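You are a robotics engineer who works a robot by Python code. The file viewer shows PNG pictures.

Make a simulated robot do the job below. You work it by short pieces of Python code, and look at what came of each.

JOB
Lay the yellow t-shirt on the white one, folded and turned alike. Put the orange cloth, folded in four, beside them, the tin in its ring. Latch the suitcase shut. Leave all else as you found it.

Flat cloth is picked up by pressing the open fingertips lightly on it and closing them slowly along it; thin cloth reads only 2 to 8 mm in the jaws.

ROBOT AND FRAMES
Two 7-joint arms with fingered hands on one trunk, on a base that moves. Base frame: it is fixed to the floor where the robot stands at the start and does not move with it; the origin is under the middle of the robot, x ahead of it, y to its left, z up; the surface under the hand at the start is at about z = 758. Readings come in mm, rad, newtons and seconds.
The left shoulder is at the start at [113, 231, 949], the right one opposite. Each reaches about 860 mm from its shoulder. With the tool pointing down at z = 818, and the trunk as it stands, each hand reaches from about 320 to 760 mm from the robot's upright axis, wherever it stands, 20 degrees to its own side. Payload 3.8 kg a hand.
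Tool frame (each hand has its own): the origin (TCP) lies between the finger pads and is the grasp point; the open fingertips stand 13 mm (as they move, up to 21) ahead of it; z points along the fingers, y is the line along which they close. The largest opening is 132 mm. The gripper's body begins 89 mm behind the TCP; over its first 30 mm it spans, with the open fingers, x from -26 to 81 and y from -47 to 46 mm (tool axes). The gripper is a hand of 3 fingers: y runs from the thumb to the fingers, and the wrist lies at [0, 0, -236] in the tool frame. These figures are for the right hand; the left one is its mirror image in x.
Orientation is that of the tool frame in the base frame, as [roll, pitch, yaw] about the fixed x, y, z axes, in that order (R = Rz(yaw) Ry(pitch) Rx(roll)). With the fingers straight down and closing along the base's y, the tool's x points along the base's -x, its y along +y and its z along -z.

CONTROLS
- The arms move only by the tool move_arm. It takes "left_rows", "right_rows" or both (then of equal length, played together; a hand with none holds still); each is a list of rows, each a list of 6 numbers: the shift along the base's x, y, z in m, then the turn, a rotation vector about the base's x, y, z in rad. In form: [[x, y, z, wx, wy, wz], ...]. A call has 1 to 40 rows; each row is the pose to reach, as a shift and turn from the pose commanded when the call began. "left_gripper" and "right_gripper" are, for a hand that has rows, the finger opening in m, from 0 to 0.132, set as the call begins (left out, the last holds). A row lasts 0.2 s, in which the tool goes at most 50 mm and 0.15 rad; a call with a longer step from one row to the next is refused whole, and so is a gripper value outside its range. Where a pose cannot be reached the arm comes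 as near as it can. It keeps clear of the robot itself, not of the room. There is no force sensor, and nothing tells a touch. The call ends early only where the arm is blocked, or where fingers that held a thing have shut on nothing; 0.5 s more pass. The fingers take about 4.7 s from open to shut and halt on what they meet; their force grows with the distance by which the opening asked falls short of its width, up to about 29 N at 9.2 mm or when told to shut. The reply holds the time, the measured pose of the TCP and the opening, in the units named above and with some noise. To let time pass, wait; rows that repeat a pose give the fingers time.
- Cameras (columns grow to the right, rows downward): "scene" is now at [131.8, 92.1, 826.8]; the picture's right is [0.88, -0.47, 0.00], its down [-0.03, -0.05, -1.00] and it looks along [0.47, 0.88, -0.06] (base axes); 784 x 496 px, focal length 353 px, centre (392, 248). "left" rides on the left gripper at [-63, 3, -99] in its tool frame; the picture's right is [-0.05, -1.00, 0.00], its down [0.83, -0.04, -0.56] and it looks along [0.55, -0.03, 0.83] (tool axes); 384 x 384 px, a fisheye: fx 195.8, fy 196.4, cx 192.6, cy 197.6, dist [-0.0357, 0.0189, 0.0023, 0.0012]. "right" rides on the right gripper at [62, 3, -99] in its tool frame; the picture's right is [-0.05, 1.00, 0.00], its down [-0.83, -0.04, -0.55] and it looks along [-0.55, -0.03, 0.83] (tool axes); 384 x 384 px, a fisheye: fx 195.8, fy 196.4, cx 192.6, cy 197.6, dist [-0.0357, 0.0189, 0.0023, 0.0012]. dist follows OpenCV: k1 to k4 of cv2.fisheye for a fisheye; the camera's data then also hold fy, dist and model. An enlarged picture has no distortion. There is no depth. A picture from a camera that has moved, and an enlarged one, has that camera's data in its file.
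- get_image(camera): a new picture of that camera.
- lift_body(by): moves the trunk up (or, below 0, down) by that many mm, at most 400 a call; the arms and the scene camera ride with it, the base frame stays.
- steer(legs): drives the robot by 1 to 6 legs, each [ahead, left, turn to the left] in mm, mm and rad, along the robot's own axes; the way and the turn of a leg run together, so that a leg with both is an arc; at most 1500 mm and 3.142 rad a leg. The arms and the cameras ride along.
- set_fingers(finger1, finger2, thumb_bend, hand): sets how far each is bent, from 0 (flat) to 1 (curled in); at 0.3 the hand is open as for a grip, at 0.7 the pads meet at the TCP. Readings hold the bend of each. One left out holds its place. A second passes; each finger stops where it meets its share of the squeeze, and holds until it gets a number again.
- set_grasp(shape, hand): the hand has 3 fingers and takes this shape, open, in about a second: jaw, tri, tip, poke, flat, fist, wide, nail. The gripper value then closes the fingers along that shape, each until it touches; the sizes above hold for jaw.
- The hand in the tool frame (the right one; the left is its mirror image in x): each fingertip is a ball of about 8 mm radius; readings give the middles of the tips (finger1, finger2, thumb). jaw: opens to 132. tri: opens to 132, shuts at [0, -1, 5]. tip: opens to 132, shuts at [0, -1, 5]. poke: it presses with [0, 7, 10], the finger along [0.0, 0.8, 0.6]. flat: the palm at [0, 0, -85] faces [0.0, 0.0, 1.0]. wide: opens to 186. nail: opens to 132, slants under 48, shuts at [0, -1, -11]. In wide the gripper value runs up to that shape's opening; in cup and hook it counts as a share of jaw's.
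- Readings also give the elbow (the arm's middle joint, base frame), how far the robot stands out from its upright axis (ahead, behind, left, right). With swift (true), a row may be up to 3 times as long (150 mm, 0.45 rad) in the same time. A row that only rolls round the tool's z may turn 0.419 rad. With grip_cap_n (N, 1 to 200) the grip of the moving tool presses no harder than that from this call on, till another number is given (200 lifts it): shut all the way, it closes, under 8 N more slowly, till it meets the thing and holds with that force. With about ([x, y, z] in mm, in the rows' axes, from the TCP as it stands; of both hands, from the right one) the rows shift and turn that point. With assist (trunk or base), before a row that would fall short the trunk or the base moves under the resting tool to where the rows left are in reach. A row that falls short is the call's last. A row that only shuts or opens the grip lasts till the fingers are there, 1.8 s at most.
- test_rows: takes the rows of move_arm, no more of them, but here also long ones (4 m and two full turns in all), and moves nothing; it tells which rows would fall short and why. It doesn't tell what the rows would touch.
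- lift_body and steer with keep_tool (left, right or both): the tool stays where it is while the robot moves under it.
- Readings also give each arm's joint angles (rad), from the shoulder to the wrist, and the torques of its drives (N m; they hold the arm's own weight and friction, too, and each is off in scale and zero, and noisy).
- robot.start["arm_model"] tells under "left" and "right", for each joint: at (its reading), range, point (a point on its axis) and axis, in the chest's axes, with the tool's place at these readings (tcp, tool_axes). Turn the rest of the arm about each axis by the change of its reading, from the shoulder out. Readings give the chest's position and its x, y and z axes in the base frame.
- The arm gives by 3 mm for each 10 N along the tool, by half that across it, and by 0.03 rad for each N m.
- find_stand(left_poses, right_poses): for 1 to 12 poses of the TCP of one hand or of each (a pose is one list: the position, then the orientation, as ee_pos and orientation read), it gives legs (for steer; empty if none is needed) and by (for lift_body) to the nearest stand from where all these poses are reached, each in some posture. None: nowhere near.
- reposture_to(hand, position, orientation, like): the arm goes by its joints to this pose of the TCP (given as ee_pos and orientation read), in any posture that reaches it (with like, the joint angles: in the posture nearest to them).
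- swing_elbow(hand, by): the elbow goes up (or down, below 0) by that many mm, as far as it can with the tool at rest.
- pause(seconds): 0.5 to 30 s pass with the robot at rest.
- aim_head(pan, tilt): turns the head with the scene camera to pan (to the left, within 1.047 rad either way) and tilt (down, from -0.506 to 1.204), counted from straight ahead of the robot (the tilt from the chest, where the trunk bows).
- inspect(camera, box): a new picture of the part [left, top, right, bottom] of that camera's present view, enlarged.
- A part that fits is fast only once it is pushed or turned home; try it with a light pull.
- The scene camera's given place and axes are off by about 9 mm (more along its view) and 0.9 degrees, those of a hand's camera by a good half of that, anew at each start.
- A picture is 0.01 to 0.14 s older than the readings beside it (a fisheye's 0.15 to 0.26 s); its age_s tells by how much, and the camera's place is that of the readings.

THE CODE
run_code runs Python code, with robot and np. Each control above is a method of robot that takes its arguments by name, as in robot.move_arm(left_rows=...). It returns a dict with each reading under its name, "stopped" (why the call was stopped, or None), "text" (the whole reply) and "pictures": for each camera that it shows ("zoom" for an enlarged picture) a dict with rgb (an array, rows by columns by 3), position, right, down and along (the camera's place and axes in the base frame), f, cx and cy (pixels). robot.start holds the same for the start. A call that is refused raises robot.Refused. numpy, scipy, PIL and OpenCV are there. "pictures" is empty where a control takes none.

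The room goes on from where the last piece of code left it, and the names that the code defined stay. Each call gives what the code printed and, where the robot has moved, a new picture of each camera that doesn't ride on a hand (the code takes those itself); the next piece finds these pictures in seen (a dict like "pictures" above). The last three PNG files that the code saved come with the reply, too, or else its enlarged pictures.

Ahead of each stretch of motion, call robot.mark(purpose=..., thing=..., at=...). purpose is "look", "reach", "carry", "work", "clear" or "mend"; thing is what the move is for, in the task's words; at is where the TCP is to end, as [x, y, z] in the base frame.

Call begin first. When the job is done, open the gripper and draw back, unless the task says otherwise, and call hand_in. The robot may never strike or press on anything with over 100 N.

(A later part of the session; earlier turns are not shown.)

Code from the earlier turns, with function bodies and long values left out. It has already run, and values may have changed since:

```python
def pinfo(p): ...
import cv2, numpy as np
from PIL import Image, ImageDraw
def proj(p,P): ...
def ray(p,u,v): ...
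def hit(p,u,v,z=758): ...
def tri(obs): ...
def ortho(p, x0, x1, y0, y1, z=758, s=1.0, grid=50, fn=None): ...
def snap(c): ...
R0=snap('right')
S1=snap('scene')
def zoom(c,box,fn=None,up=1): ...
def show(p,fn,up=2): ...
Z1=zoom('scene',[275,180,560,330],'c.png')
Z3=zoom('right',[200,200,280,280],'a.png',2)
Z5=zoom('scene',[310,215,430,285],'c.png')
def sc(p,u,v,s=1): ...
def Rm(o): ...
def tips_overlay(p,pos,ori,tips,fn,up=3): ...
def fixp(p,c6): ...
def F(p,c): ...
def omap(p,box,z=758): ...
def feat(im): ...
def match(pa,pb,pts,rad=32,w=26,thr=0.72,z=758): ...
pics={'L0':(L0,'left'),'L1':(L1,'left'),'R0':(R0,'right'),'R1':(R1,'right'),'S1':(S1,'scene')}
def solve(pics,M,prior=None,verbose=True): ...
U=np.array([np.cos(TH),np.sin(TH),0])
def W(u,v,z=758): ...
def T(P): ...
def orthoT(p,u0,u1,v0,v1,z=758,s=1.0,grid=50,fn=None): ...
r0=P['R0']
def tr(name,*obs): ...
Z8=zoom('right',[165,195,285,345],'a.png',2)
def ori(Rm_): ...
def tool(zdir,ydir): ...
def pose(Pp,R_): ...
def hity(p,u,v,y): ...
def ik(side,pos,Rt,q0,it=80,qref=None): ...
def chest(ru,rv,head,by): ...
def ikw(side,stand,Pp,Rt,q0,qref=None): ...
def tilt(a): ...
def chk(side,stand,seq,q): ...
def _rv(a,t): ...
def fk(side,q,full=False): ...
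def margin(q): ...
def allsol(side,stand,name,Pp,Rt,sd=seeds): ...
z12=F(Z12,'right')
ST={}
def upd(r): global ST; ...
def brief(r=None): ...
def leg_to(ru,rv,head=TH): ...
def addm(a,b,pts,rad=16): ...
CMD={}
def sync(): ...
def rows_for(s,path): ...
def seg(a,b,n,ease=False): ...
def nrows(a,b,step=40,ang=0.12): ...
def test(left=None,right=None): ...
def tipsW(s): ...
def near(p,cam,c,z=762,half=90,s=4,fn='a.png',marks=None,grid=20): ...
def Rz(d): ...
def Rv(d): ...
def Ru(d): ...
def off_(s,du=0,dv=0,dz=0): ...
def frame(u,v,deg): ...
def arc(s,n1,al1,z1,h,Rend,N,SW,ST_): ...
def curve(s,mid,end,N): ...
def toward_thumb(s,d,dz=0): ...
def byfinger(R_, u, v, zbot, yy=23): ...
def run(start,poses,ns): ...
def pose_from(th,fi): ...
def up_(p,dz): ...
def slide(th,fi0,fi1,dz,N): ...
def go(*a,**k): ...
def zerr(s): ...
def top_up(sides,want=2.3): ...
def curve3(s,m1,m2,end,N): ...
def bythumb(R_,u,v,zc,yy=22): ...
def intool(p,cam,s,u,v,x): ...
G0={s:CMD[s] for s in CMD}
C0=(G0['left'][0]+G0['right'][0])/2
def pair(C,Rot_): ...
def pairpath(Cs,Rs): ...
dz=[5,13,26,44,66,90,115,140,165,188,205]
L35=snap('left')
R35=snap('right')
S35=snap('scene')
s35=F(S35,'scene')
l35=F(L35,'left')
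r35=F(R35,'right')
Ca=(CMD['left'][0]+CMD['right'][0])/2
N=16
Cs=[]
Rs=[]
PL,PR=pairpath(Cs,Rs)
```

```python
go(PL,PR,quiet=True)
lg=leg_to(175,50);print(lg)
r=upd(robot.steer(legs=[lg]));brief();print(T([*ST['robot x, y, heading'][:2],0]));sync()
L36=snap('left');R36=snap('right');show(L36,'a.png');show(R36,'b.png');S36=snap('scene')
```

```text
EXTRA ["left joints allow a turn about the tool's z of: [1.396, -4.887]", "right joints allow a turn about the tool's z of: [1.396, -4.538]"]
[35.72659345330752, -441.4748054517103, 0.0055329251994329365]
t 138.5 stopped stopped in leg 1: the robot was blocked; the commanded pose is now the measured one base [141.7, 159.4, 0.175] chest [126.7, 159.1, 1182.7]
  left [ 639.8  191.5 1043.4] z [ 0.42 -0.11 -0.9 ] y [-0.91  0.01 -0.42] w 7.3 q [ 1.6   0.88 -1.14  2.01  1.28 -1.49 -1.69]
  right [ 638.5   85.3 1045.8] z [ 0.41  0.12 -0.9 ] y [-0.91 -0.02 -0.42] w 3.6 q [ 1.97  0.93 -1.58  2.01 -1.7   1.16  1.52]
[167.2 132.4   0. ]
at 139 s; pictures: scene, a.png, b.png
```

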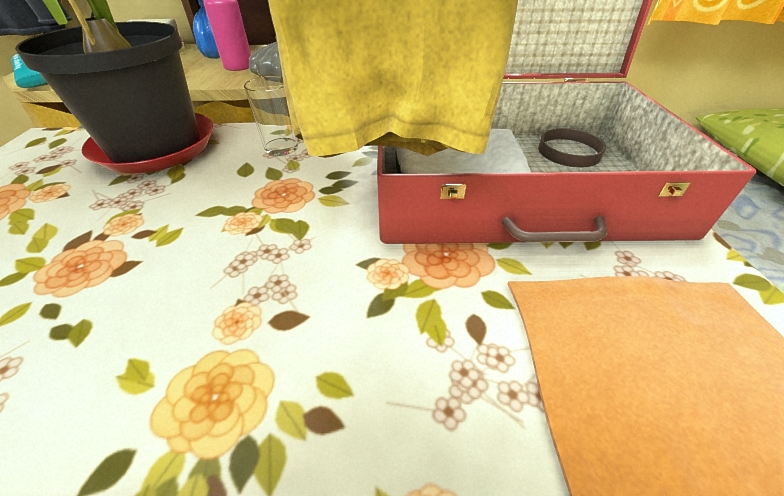

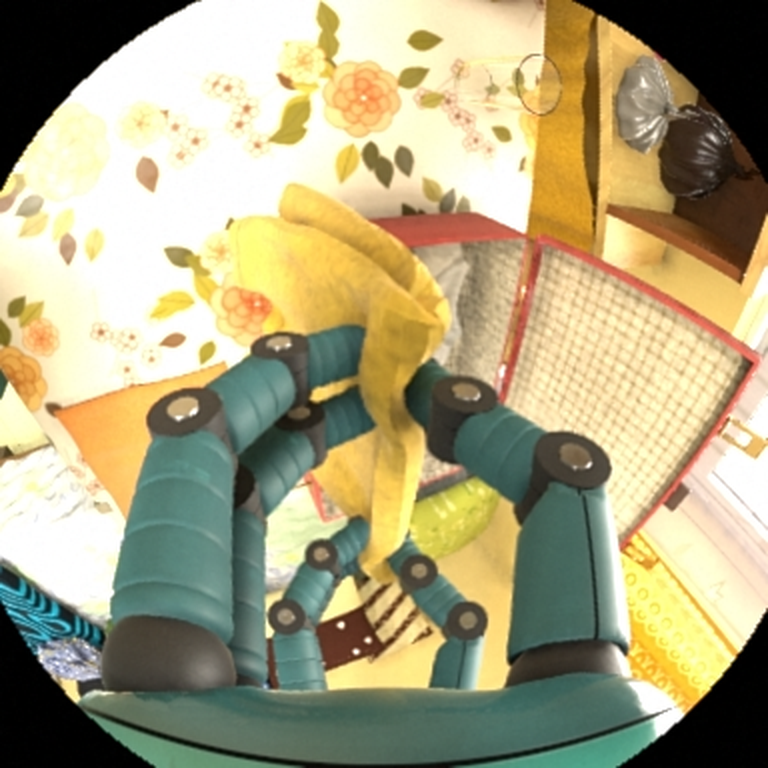

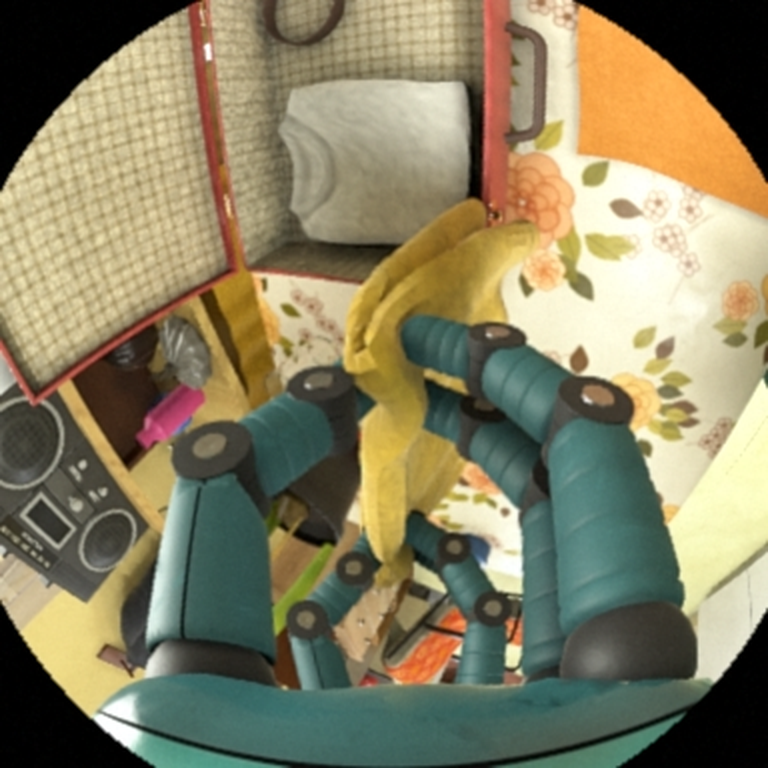

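```python
print(ST['text'])
orthoT(r0,-100,600,-600,600,z=20,s=1,fn='a.png',grid=100);orthoT(z12,-100,600,-600,600,z=20,s=1,fn='b.png',grid=100)
Image.fromarray(R0['rgb'][30:160,90:260]).resize((170*6,130*6),Image.LANCZOS).save('c.png')
```

```text
time: 138.5
left_ee_pos: [596.8, 299.7, 1043.4]
left_orientation: [-2.702, -0.101, -1.45]
left_grip_width: 7.3
left_shape: jaw
left_bend: [0.7, 0.71, 0.68]
left_fingertips: [[-12.4, 9.4, 3.2], [12.3, 6.8, 5.2], [-0.1, -11.3, 2.8]]
left_joint angles: [1.604, 0.876, -1.136, 2.012, 1.278, -1.494, -1.691]
left_joint torques: [20.69, 7.54, 6.1, -0.13, -0.44, 0.01, 0.07]
left_elbow: [389.0, 588.9, 1226.9]
right_ee_pos: [614.0, 194.9, 1045.8]
right_orientation: [-2.707, 0.105, -1.33]
right_grip_width: 3.6
right_shape: jaw
right_bend: [0.7, 0.7, 0.7]
right_fingertips: [[11.5, 9.2, 3.2], [-12.3, 8.3, 5.0], [-0.5, -8.8, 3.7]]
right_joint angles: [1.969, 0.93, -1.576, 2.007, -1.695, 1.161, 1.517]
right_joint torques: [13.1, 3.79, 5.29, -1.75, -0.4, 0.13, -0.06]
right_elbow: [499.9, -141.1, 1322.8]
trunk travel left (down, up): [-481.0, 1.0]
robot x, y, heading: [141.7, 159.4, 0.175]
stands out: [510.0, 280.0, 440.0, 430.0]
chest position: [126.7, 159.1, 1182.7]
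chest axes: [[0.9766, 0.1739, -0.1265], [-0.1752, 0.9845, 0.0009], [0.1247, 0.0213, 0.992]]
head pan, tilt: [0.0, 0.749]
stopped in leg 1: the robot was blocked; the commanded pose is now the measured one
at 139 s; pictures: a.png, b.png, c.png
```

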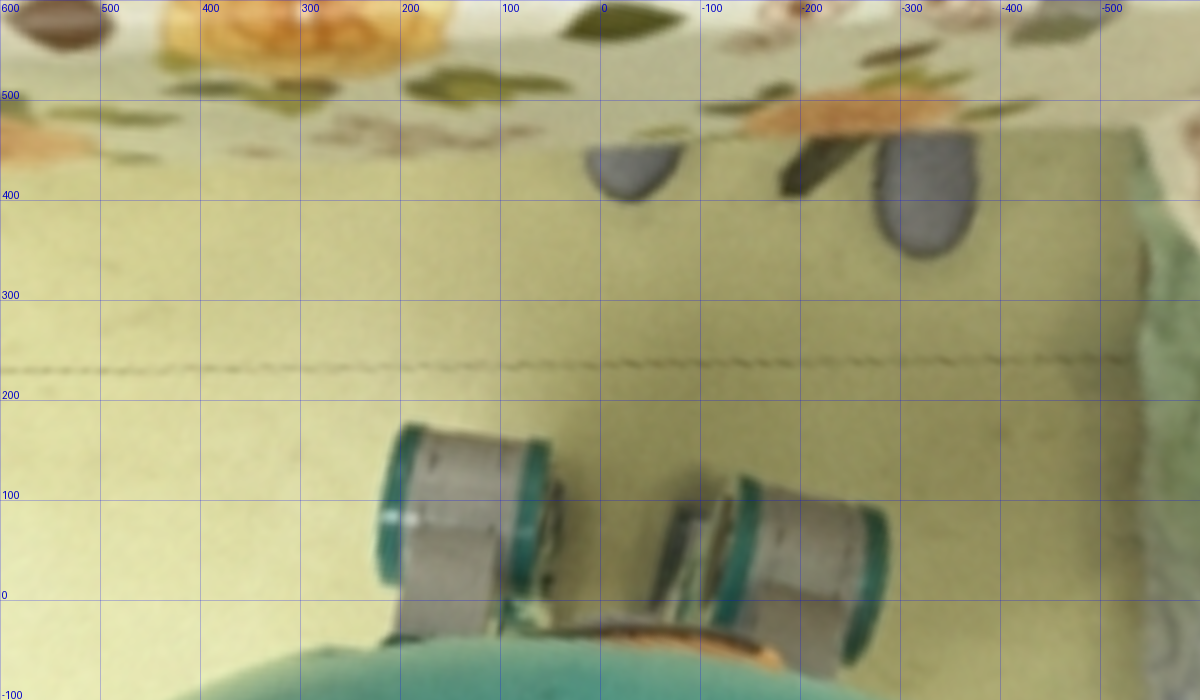

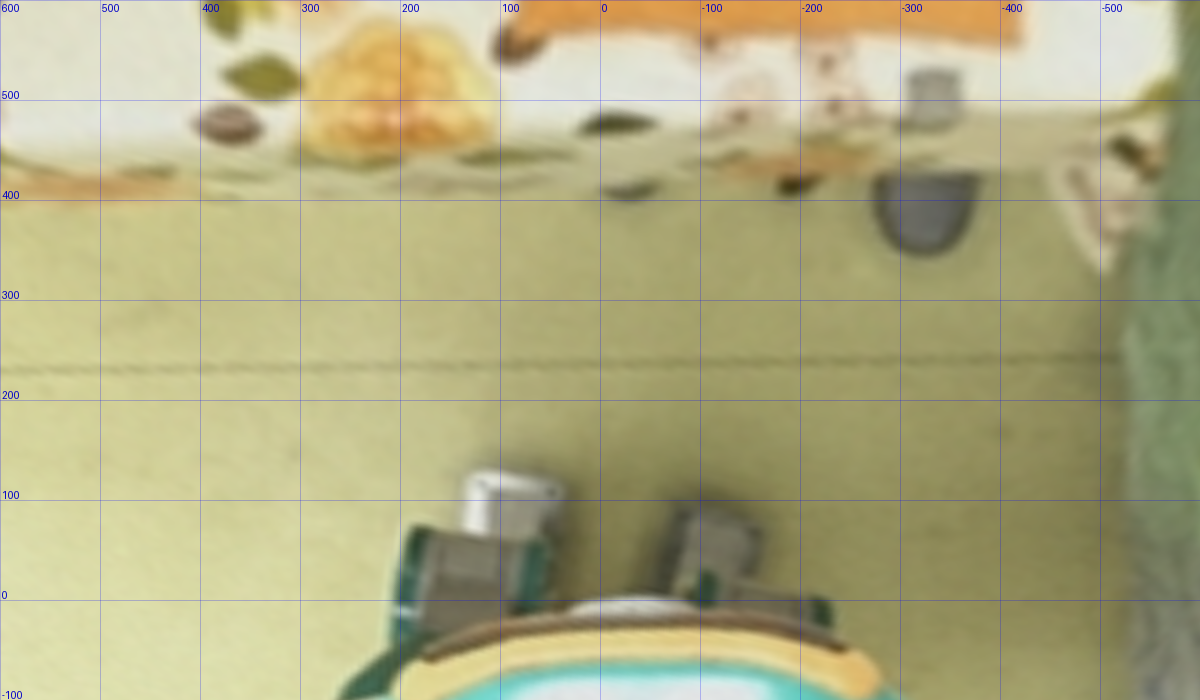

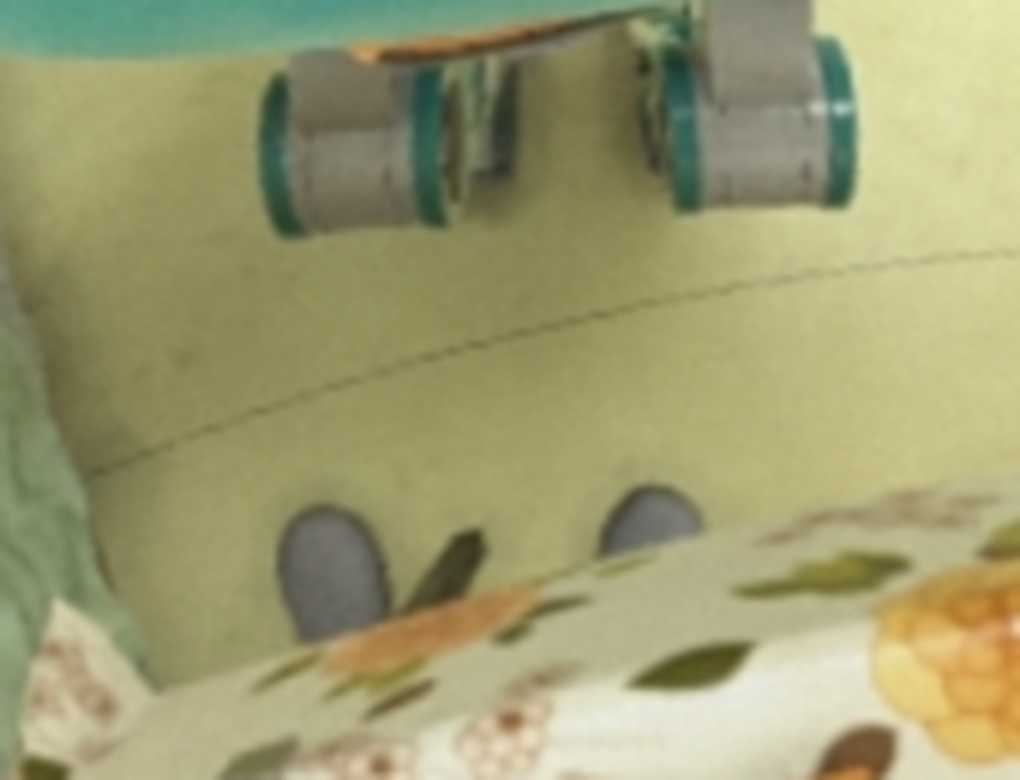

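```python
orthoT(F(R36,'right'),620,960,-230,190,z=786,s=2.5,fn='a.png',grid=20)
orthoT(F(S36,'scene'),400,700,-150,300,z=758,s=2,fn='b.png',grid=50)
orthoT(F(S1,'scene'),400,700,-150,300,z=758,s=2,fn='c.png',grid=50)
s36=F(S36,'scene');l36=F(L36,'left');r36=F(R36,'right')
tr('hem L',(s36,306,155),(l36,236/2,222/2));tr('hem R',(s36,484,152),(r36,535/2,226/2));print(T((CMD['left'][0]+CMD['right'][0])/2))
for z in (870,880): print('collar corner',T(hit(l36,290/2,185/2,z)),T(hit(r36,474/2,199/2,z)))
```

```text
hem L [616.6 208.5 892.6] [0.9 0.9]
hem R [611.5  70.7 896.7] [0.2 0.2]
[ 639.1  138.4 1044.6]
collar corner [656.  221.4 870. ] [655.   65.8 870. ]
collar corner [653.8 223.2 880. ] [652.8  63.8 880. ]
at 139 s; pictures: a.png, b.png, c.png
```

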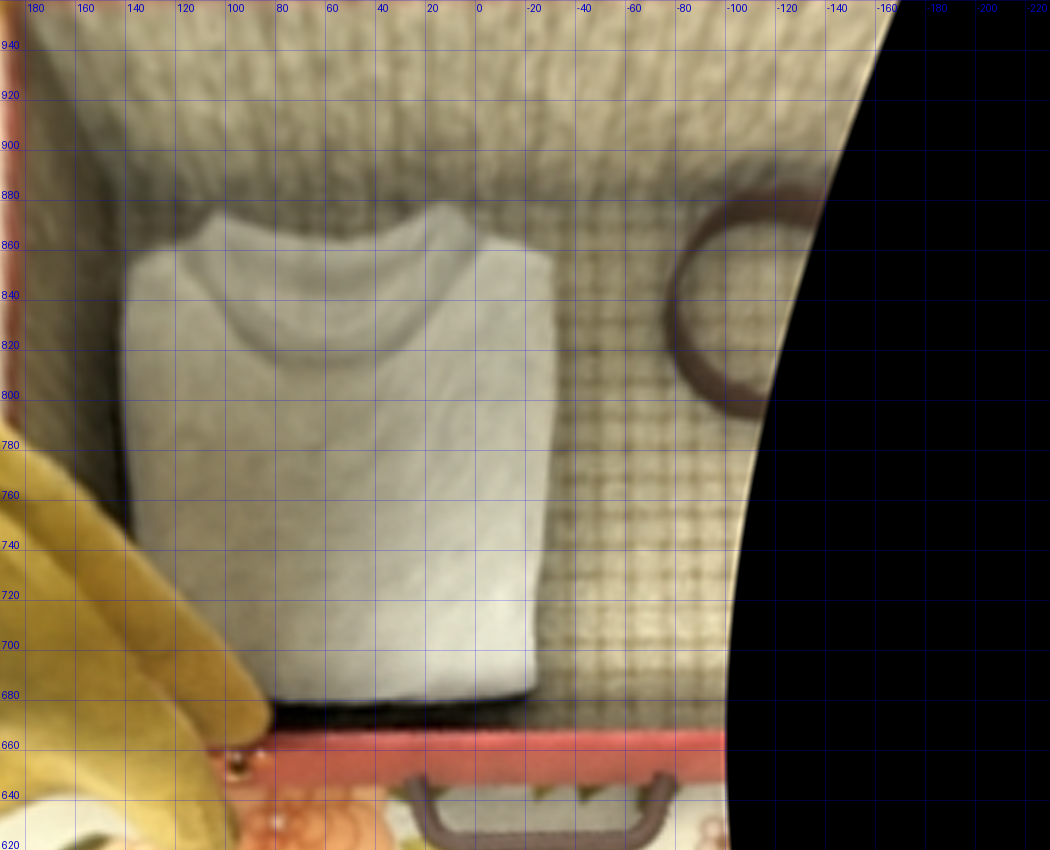

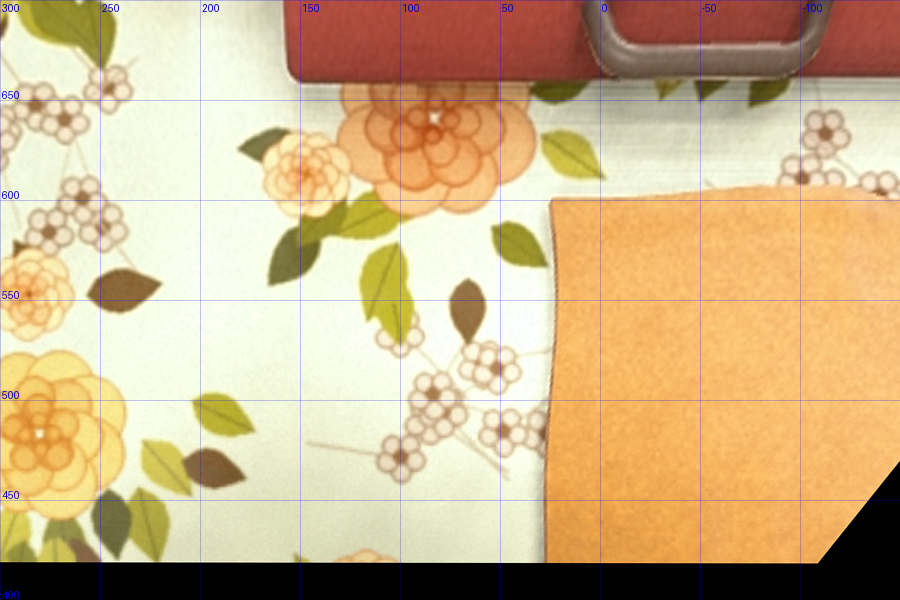

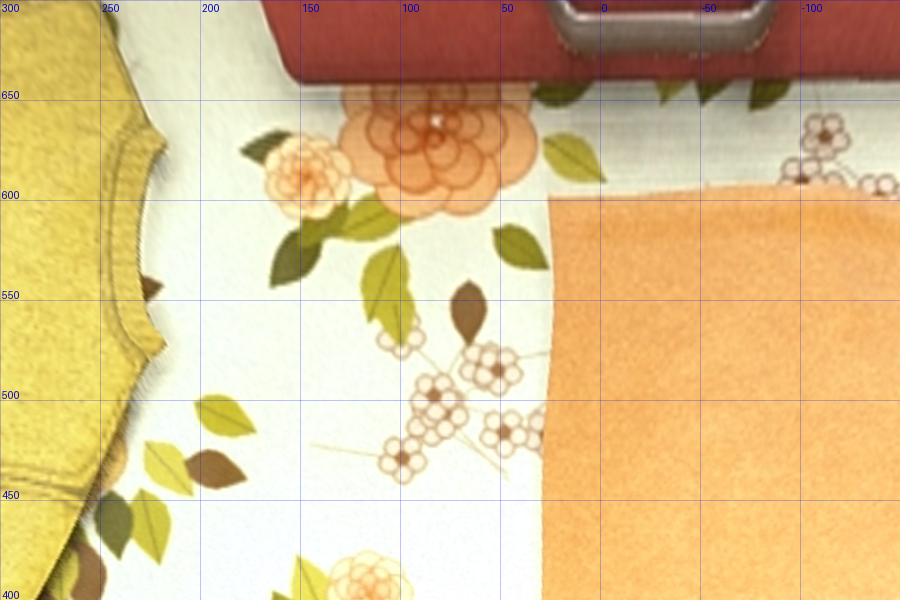

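```python
pts3=[tuple(W(u,v)[:2]) for u,v in [(620,150),(570,100),(500,75),(480,50),(550,260),(480,290),(470,210),(400,130),(345,160),(775,205),(740,270),(640,280),(830,350),(900,250),(620,80),(440,250),(560,40)]]
pics.update({'S36':(S36,'scene'),'L36':(L36,'left'),'R36':(R36,'right')})
M2=[]
for a,b in [('S36','L36'),('S36','R36'),('S36','S1'),('L36','R36')]: M2+=addm(a,b,pts3,18)
print('back left rim',T(hit(l36,540/2,238/2,845)),T(hit(r36,238/2,270/2,845)),T(hit(F(Z1,'scene'),127,124,845)),T(hit(F(Z3,'right'),627/2,543/2,845)))
z1,z5,z3=F(Z1,'scene'),F(Z5,'scene'),F(Z3,'right')
tr('front top left',(z1,31,265),sc(z3,629,122,2),(s36,378,174));tr('back top left',(z1,127,124),sc(z3,627,543,2),(l36,270,119),(r36,119,135))
tr('front top right',(z1,740,266),(s36,756,169),sc(F(Z8,'right'),103,141,2));tr('back top right',(z1,612,124),(s36,627,81),sc(F(Z8,'right'),175,305,2))
tr('white neckL',(z5,247,178),sc(z3,468,427,2),(r36,289/2,209/2));tr('neckR',(z5,536,169),sc(z3,277,459,2),(r36,279/2,129/2))
```

```text
S36 L36 [(570, 100, -4, 1), (500, 75, -4, 1), (480, 50, -5, 0), (550, 260, -4, 0), (470, 210, -4, 0), (775, 205, -6, 0), (740, 270, -5, 0), (640, 280, -5, -1), (830, 350, -7, -2), (620, 80, -4, 2), (560, 40, -5, 1)]
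S36 R36 [(620, 150, -8, 1), (570, 100, -8, 2), (500, 75, -7, 3), (480, 50, -8, 3), (470, 210, -7, 2), (620, 80, -7, 2), (560, 40, -7, 3)]
S36 S1 [(620, 150, -1, -1), (570, 100, -1, 0), (500, 75, -1, -1), (480, 50, -1, 0), (470, 210, -1, -1), (775, 205, -2, 0), (830, 350, 0, -1), (620, 80, -1, -1), (560, 40, -1, 0)]
L36 R36 [(570, 100, -3, 1), (500, 75, -3, 2), (480, 50, -3, 3), (470, 210, -3, 2), (900, 250, -2, -5), (560, 40, -3, 2)]
back left rim [925.1 155.8 845. ] [911.9 158.6 845. ] [910.5 156.5 845. ] [915.4 159.5 845. ]
front top left [662.6 155.3 845.6] [1.1 1.2 0.6]
back top left [916.9 158.7 844.8] [1.9 1.2 5.6 3.4]
front top right [ 663.5 -210.2  847.8] [2.3 1.  2.1]
back top right [ 917.  -207.6  845.7] [3.  1.8 3.4]
white neckL [868.8 100.  798.9] [3.5 5.2 3.8]
neckR [868.3   9.8 802. ] [3.  5.7 4.3]
at 139 s; pictures: none, as the robot has not moved
```

```python
# re-base the pair on the present grip, hands upright at pitch 0
Cb=(CMD['left'][0]+CMD['right'][0])/2; Rb=Rv(25)@Rz(0.3)
G0={s:(Cb+Rb.T@(CMD[s][0]-Cb),Rb.T@CMD[s][1]) for s in CMD}; C0=Cb
def bez(p0,m1,m2,p1,N): return [(1-t)**3*p0+3*t*(1-t)**2*m1+3*t*t*(1-t)*m2+t**3*p1 for t in np.arange(1,N+1)/N]
N=14
Cs=bez(Cb,W(700,75,1046),W(850,52,1040),W(862,52,990),N); Rs=[Rv(25+15*i/N) for i in range(1,N+1)]
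PL,PR=pairpath(Cs,Rs)
P2=pairpath([W(850,52,945),W(790,52,900),W(703,52,836)],[Rv(38),Rv(28),Rv(10)])
test(PL+P2[0],PR+P2[1])
```

```text
every row is in reach
left fingertips at the last pose, as now bent (base frame): [[663.0, 237.0, 829.0], [670.0, 213.0, 830.0], [686.0, 228.0, 834.0]]
right fingertips at the last pose, as now bent (base frame): [[686.0, 109.0, 832.0], [681.0, 133.0, 833.0], [701.0, 124.0, 835.0]]
at 140 s; pictures: scene
```

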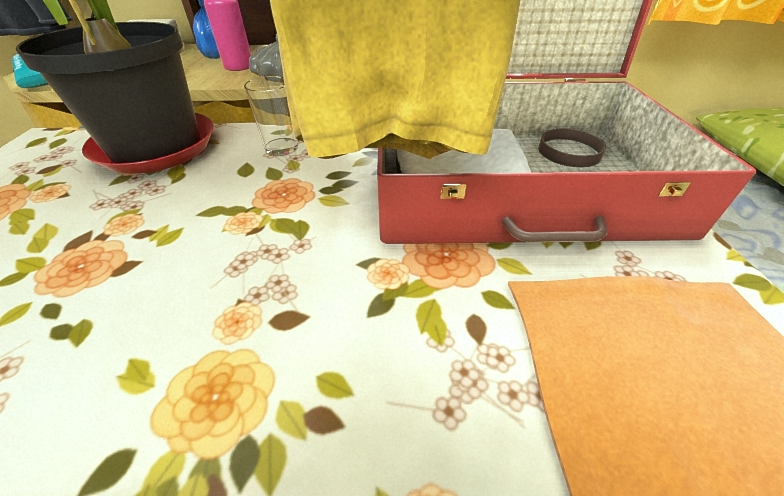

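```python
robot.mark(purpose="carry",thing="yellow t-shirt",at=W(703,0,836).tolist())
go(PL,PR)
L37=snap('left');R37=snap('right');show(L37,'a.png');show(R37,'b.png');S37=snap('scene');Zs=zoom('scene',[360,20,620,200],'c.png')
```

```text
left err [-1.4 -0.4  0.6] ang 0.004 tips [[-11.8, 8.2, 2.8], [12.3, 6.8, 4.1], [-0.1, -11.3, 2.8]] tq [25.26, 11.37, 4.85, 0.64, -0.74, 0.21, 0.15]
right err [-0.5  0.8  0.4] ang 0.003 tips [[11.5, 9.2, 3.2], [-12.7, 8.6, 4.6], [-0.5, -8.8, 3.7]] tq [15.76, 5.22, 4.78, -2.5, -0.59, -0.01, -0.01]
EXTRA ["left joints allow a turn about the tool's z of: [1.047, -5.934]", "right joints allow a turn about the tool's z of: [2.094, -4.014]"]
t 143.3 stopped None base [141.3, 158.9, 0.175] chest [126.3, 159.5, 1182.6]
  left [861.8 104.7 989.8] z [ 0.64 -0.11 -0.76] y [-0.77  0.01 -0.64] w 7.6 q [ 1.62  0.37 -1.27  1.01  0.97 -1.07 -2.09]
  right [ 8.604e+02 -3.000e-01  9.912e+02] z [ 0.63  0.12 -0.76] y [-0.77 -0.01 -0.64] w 3.6 q [ 1.71  0.84 -1.62  1.35 -1.91  0.8   1.06]
at 144 s; pictures: scene, a.png, b.png, c.png
```

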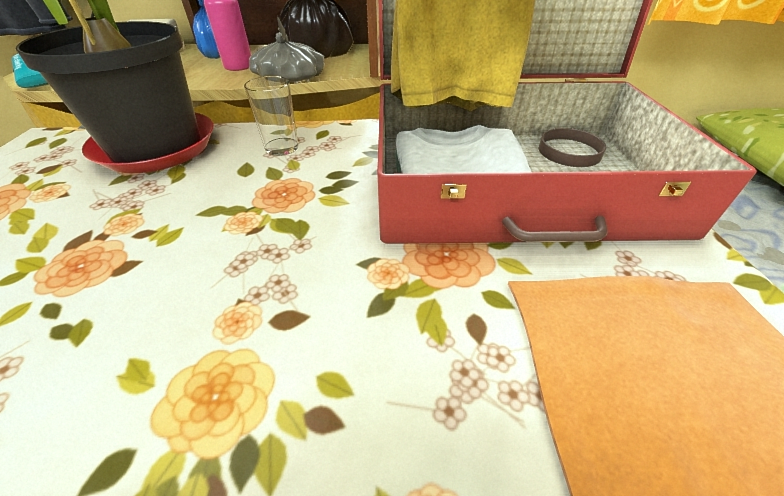

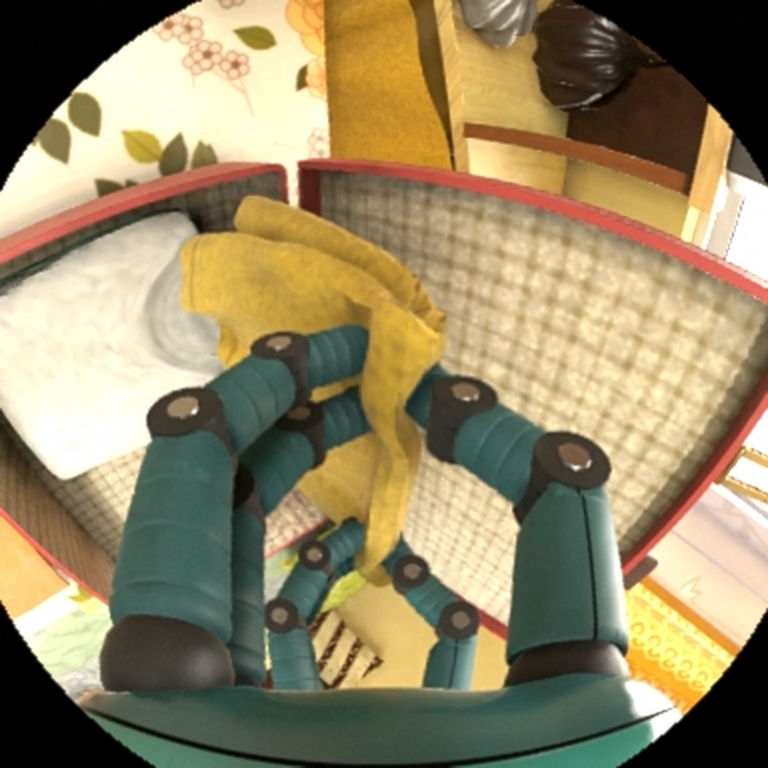

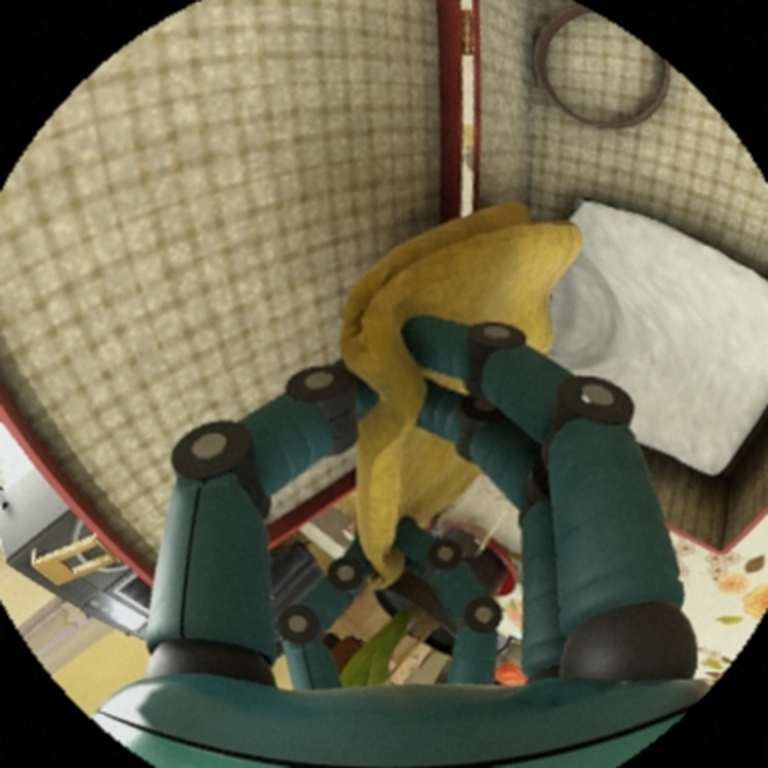

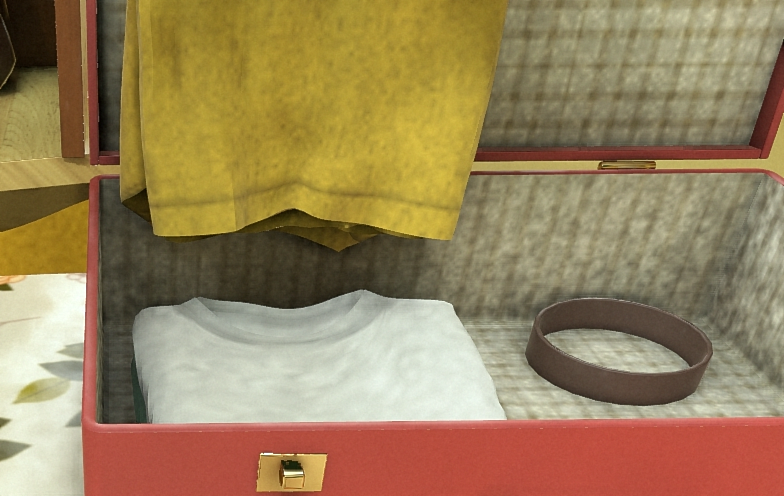

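```python
zs=F(Zs,'scene');l37=F(L37,'left');r37=F(R37,'right')
tr('hem L',(zs,153,236),(l37,184/2,243/2));tr('hem R',(zs,454,239),(r37,577/2,229/2))
tr('shoulder L',(zs,121,200),(l37,247/2,198/2))
for z in(815,830): print('shoulder R',T(hit(r37,522/2,204/2,z)))
d=ray(zs,341,251);o=zs['position']
for u in (880,900): k=(u-o@U)/(d@U); print('collar tip R',T(o+k*d))
tr('white shL',(zs,142,311),(l37,180/2,213/2));tr('white shR',(zs,452,302),(r37,586/2,201/2))
```

```text
hem L [844.3 122.5 841.8] [3.4 3.4]
hem R [846.4 -21.7 838.2] [2. 2.]
shoulder L [884.5 138.7 844.4] [2.9 2.9]
shoulder R [891.  -21.2 815. ]
shoulder R [885.5 -24.5 830. ]
collar tip R [880.   24.  817.9]
collar tip R [900.   19.5 809.7]
white shL [853.9 129.6 797.6] [1.2 1.2]
white shR [851.5 -31.7 802.2] [0.2 0.2]
at 144 s; pictures: none, as the robot has not moved
```

```python
Cn=(CMD['left'][0]+CMD['right'][0])/2
wp=[(867,978,40),(864,966,40),(858,954,40),(850,944,40),(836,936,39),(818,927,37),(798,916,35),(778,904,32)]
PL,PR=pairpath([W(u,52,z) for u,z,p in wp],[Rv(p) for u,z,p in wp])
go(PL,PR,quiet=True)
L38=snap('left');R38=snap('right');show(L38,'a.png');show(R38,'b.png');Zs=zoom('scene',[360,20,620,200],'c.png')
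```

```text
EXTRA ["left joints allow a turn about the tool's z of: [1.222, -5.76]", "right joints allow a turn about the tool's z of: [2.618, -4.712]"]
at 148 s; pictures: scene, a.png, b.png, c.png
```

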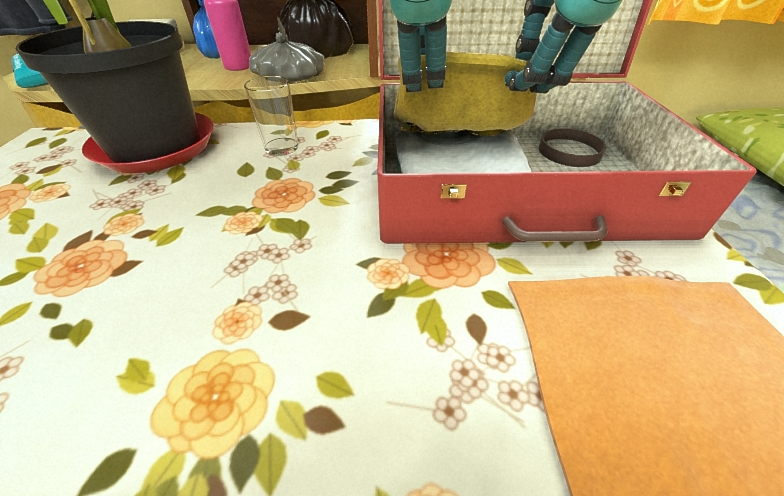

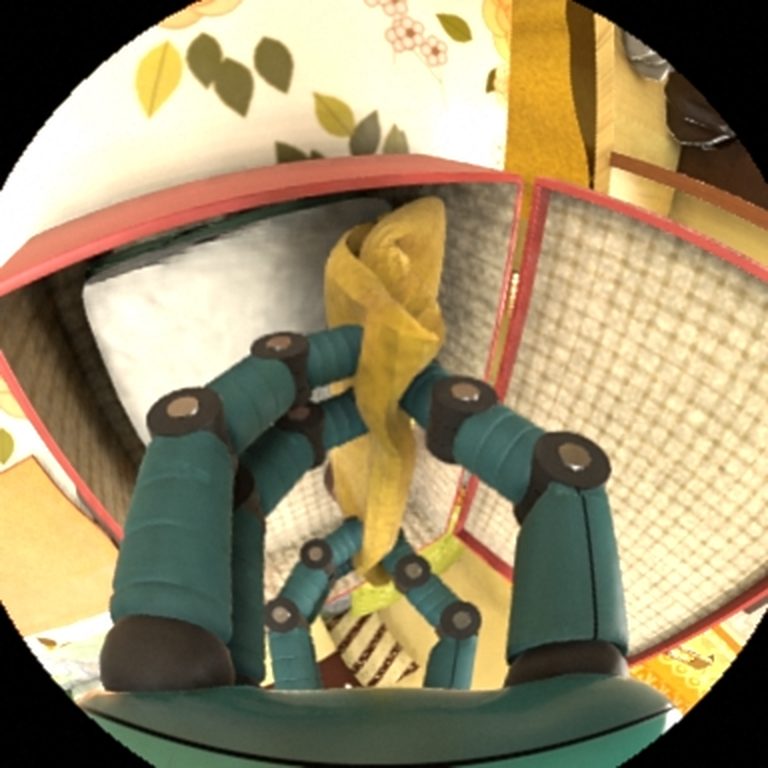

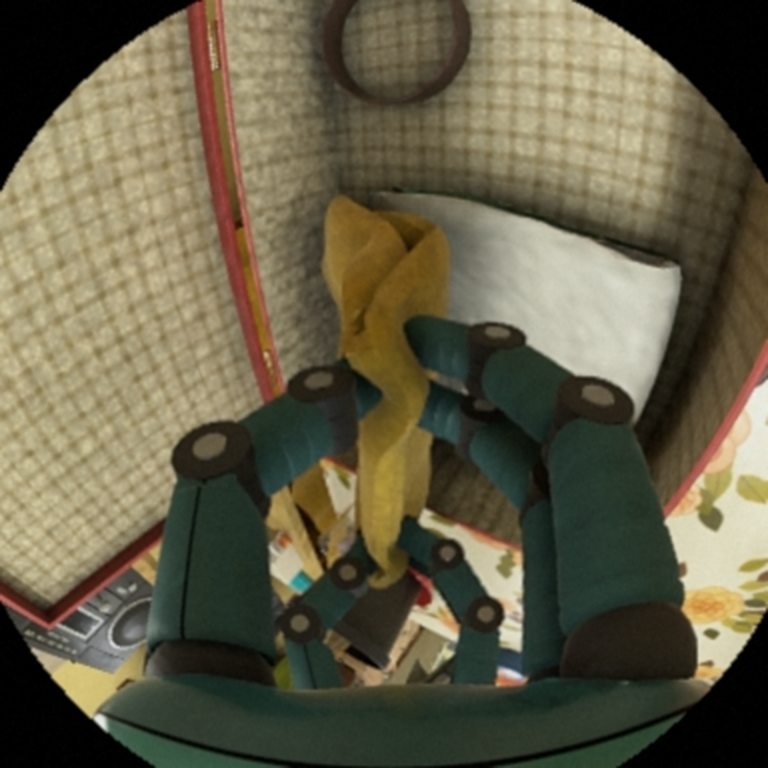

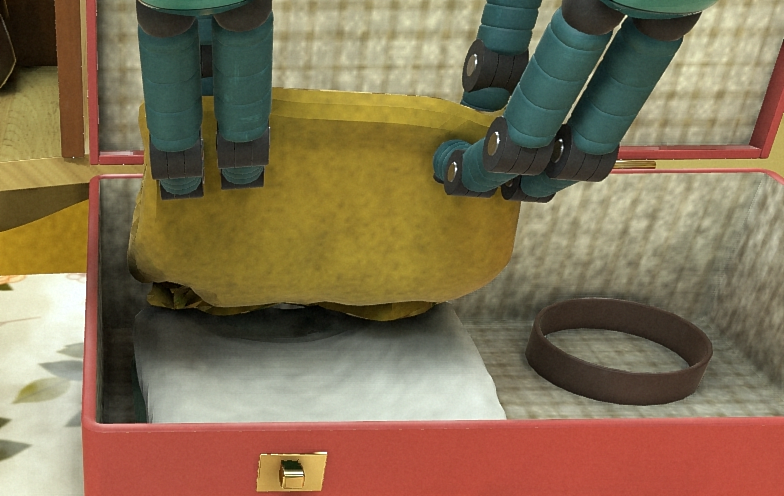

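```python
wp=[(757,888,27),(739,872,22),(724,858,17),(713,847,13),(706,839,10)]
PL,PR=pairpath([W(u,52,z) for u,z,p in wp],[Rv(p) for u,z,p in wp])
go(PL,PR)
L39=snap('left');R39=snap('right');show(L39,'a.png');show(R39,'b.png');Zs=zoom('scene',[360,60,620,240],'c.png')
```

```text
left err [-1.2  0.2  0.8] ang 0.005 tips [[-11.6, 9.9, 4.0], [11.9, 6.5, 4.5], [-0.4, -11.8, 2.5]] tq [23.23, 7.74, 5.36, 0.92, -0.21, -0.04, 0.13]
right err [-0.5  1.1  0.6] ang 0.005 tips [[12.6, 8.7, 4.2], [-12.5, 9.0, 5.2], [-0.5, -8.8, 3.7]] tq [14.53, 5.72, 5.0, -0.72, -0.12, 0.19, -0.06]
EXTRA ["left joints allow a turn about the tool's z of: [0.873, -5.76]", "right joints allow a turn about the tool's z of: [1.92, -4.014]"]
t 149.3 stopped None base [142.5, 159.8, 0.179] chest [125.9, 159.6, 1182.6]
  left [705.4 105.3 838.5] z [ 0.17 -0.12 -0.98] y [-0.98  0.01 -0.18] w 7.6 q [ 1.42  0.38 -1.29  1.22  1.24 -1.26 -2.03]
  right [704.9  -0.  840.9] z [ 0.17  0.12 -0.98] y [-0.98 -0.01 -0.17] w 3.9 q [ 1.56  0.84 -1.68  1.51 -1.59  0.94  1.  ]
at 150 s; pictures: scene, a.png, b.png, c.png
```

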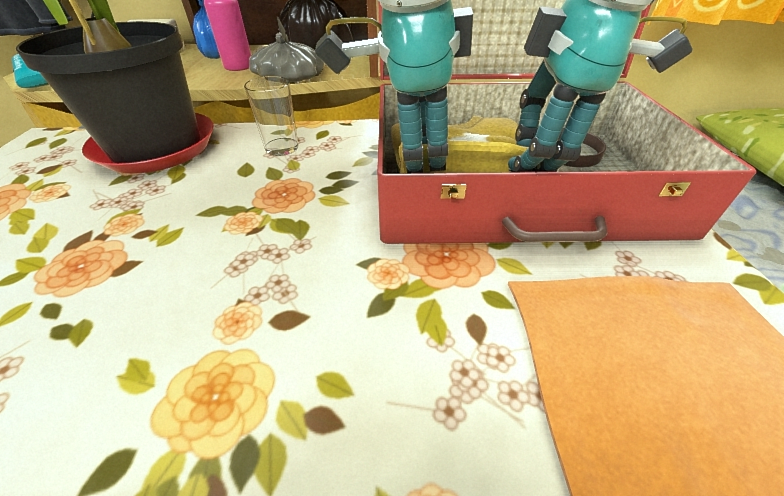

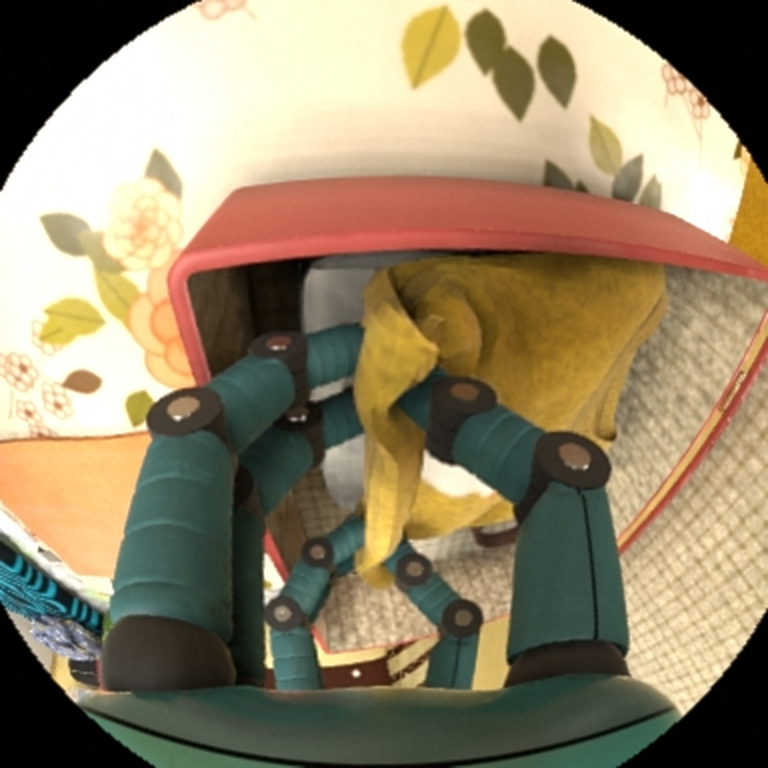

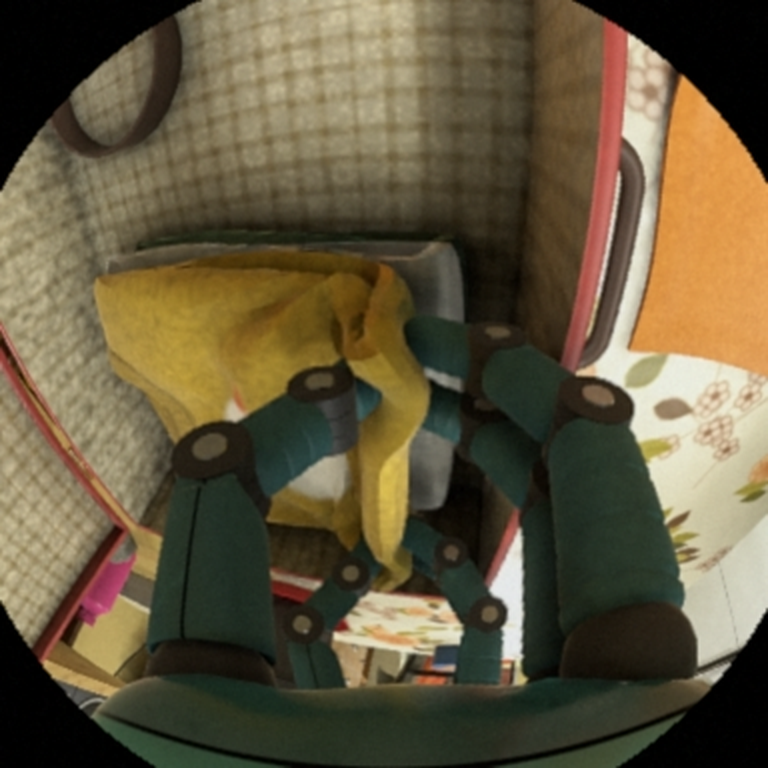

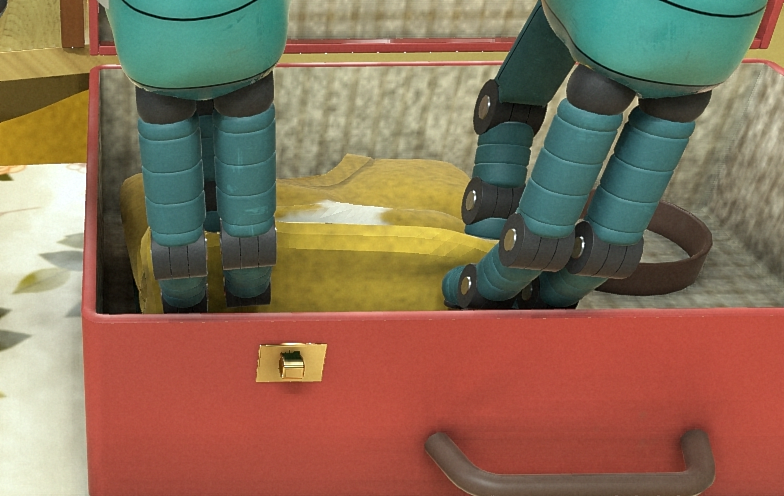

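```python
robot.mark(purpose="clear",thing="yellow t-shirt",at=W(660,0,930).tolist())
wp=[(707,838,8),(707,837,6),(707,837,4),(706,837,2),(703,838,0),(698,841,0),(694,850,0),(688,868,0),(680,895,0),(670,925,0)]
PL,PR=pairpath([W(u,52,z) for u,z,p in wp],[Rv(p) for u,z,p in wp])
go(PL,PR,27,27)
L40=snap('left');R40=snap('right');show(R40,'b.png');Zs=zoom('scene',[360,60,620,240],'c.png')
orthoT(F(R40,'right'),620,960,-230,190,z=815,s=2.5,fn='a.png',grid=20)
```

```text
left err [-0.7  1.   0.2] ang 0.003 tips [[-11.6, 20.5, 4.8], [12.0, 20.7, 4.9], [0.3, -22.3, 3.6]] tq [25.29, 6.36, 6.4, 1.61, 0.2, 0.16, 0.08]
right err [-0.3  0.4  0. ] ang 0.003 tips [[12.6, 21.4, 4.3], [-12.3, 21.6, 5.0], [0.4, -23.3, 4.3]] tq [15.66, 3.98, 5.96, -1.19, 0.14, 0.04, -0.12]
EXTRA ["left joints allow a turn about the tool's z of: [0.873, -5.061]", "right joints allow a turn about the tool's z of: [2.094, -3.84]"]
t 152.4 stopped None base [142.6, 159.8, 0.179] chest [126.6, 159.4, 1182.6]
  left [669.6 106.1 923.8] z [-0.   -0.12 -0.99] y [-1.    0.01  0.  ] w 26.0 q [ 1.52  0.44 -1.18  1.28  1.48 -1.49 -2.03]
  right [ 6.693e+02 -7.000e-01  9.264e+02] z [-0.01  0.12 -0.99] y [-1.   -0.01  0.01] w 28.3 q [ 1.69  0.92 -1.61  1.56 -1.32  1.19  0.92]
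at 152 s; pictures: scene, b.png, c.png, a.png
```

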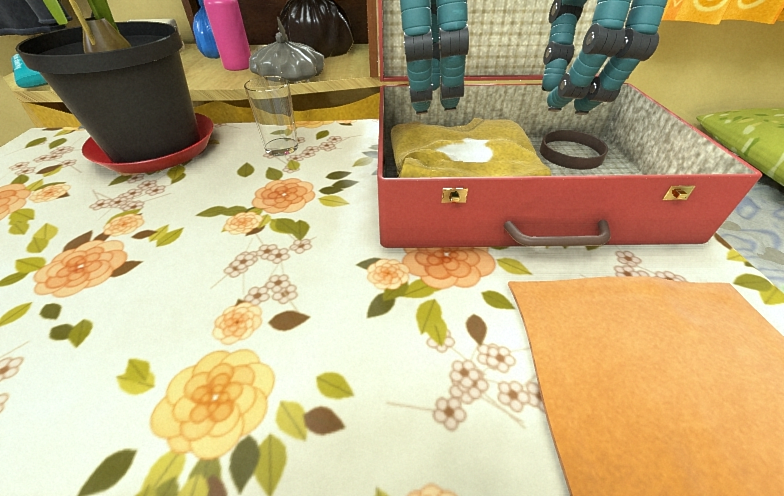

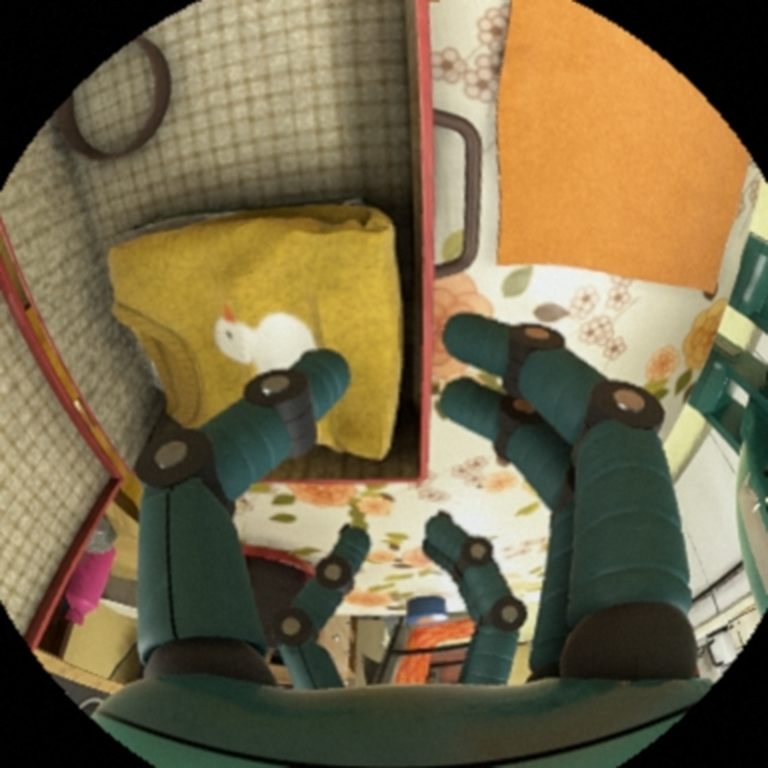

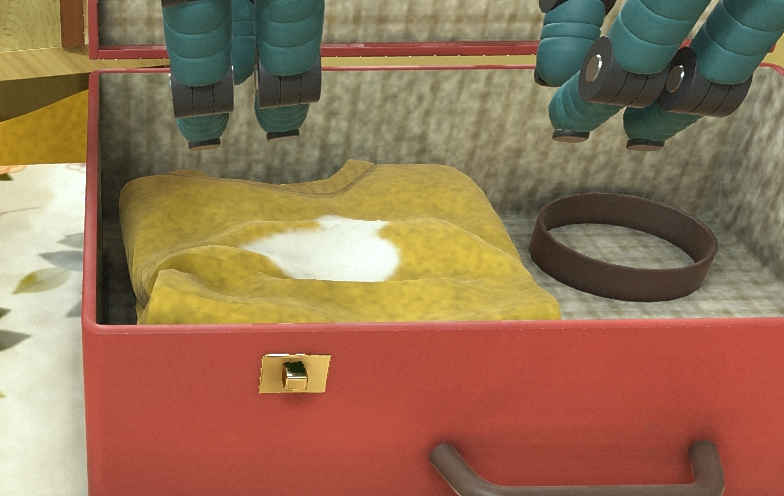

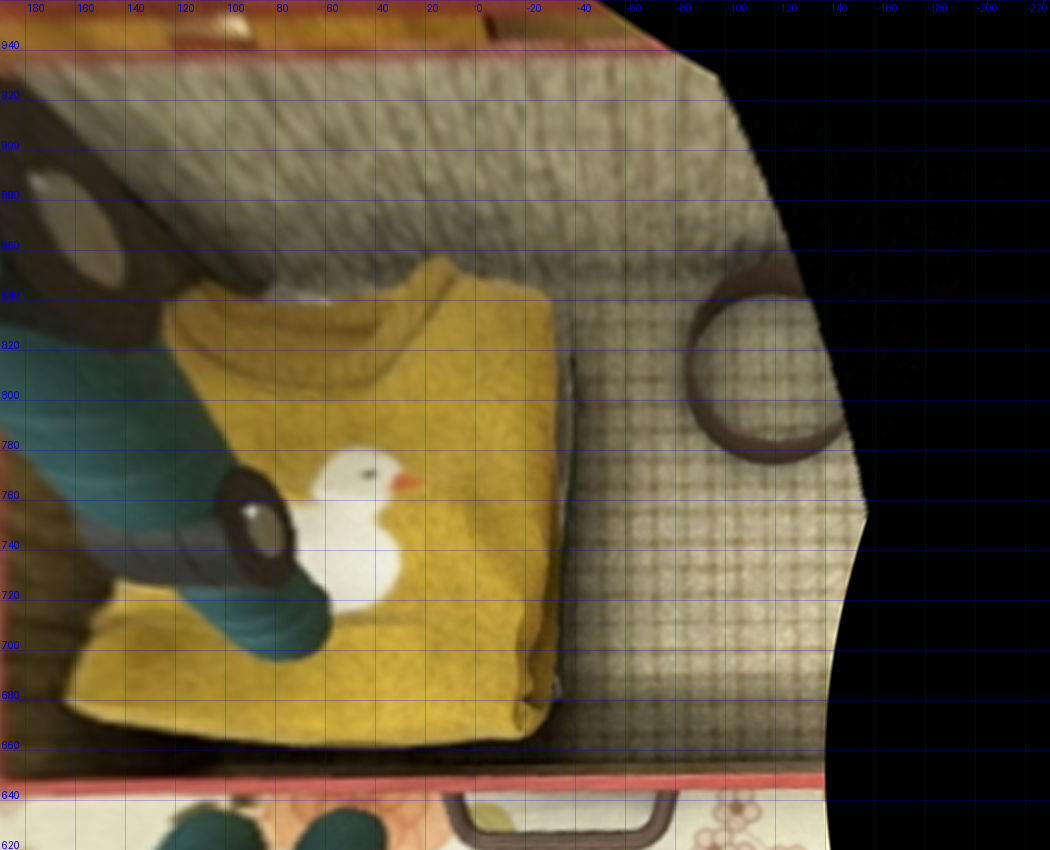

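```python
show(L40,'a.png');zs=F(Zs,'scene');l40=F(L40,'left');r40=F(R40,'right');S40=snap('scene')
tr('front left corner',(zs,160,270),(r40,383/2,458/2));tr('collar tip R',(zs,352,160),(r40,112/2,312/2));tr('beak',(zs,330,216),(r40,226/2,305/2))
print('case bottom',T(hit(F(S40,'scene'),383,247)),T(hit(F(S40,'scene'),708,242)))
orthoT(F(R40,'right'),340,680,-230,100,z=762,s=2.5,fn='b.png',grid=20)
```

```text
front left corner [677.3 125.2 851.6] [3.8 3.8]
collar tip R [863.2  18.6 812.1] [3. 3.]
beak [776.6  35.7 815.3] [14.3 14.3]
case bottom [652.8 151.9 758. ] [ 658.  -215.7  758. ]
at 152 s; pictures: a.png, b.png
```

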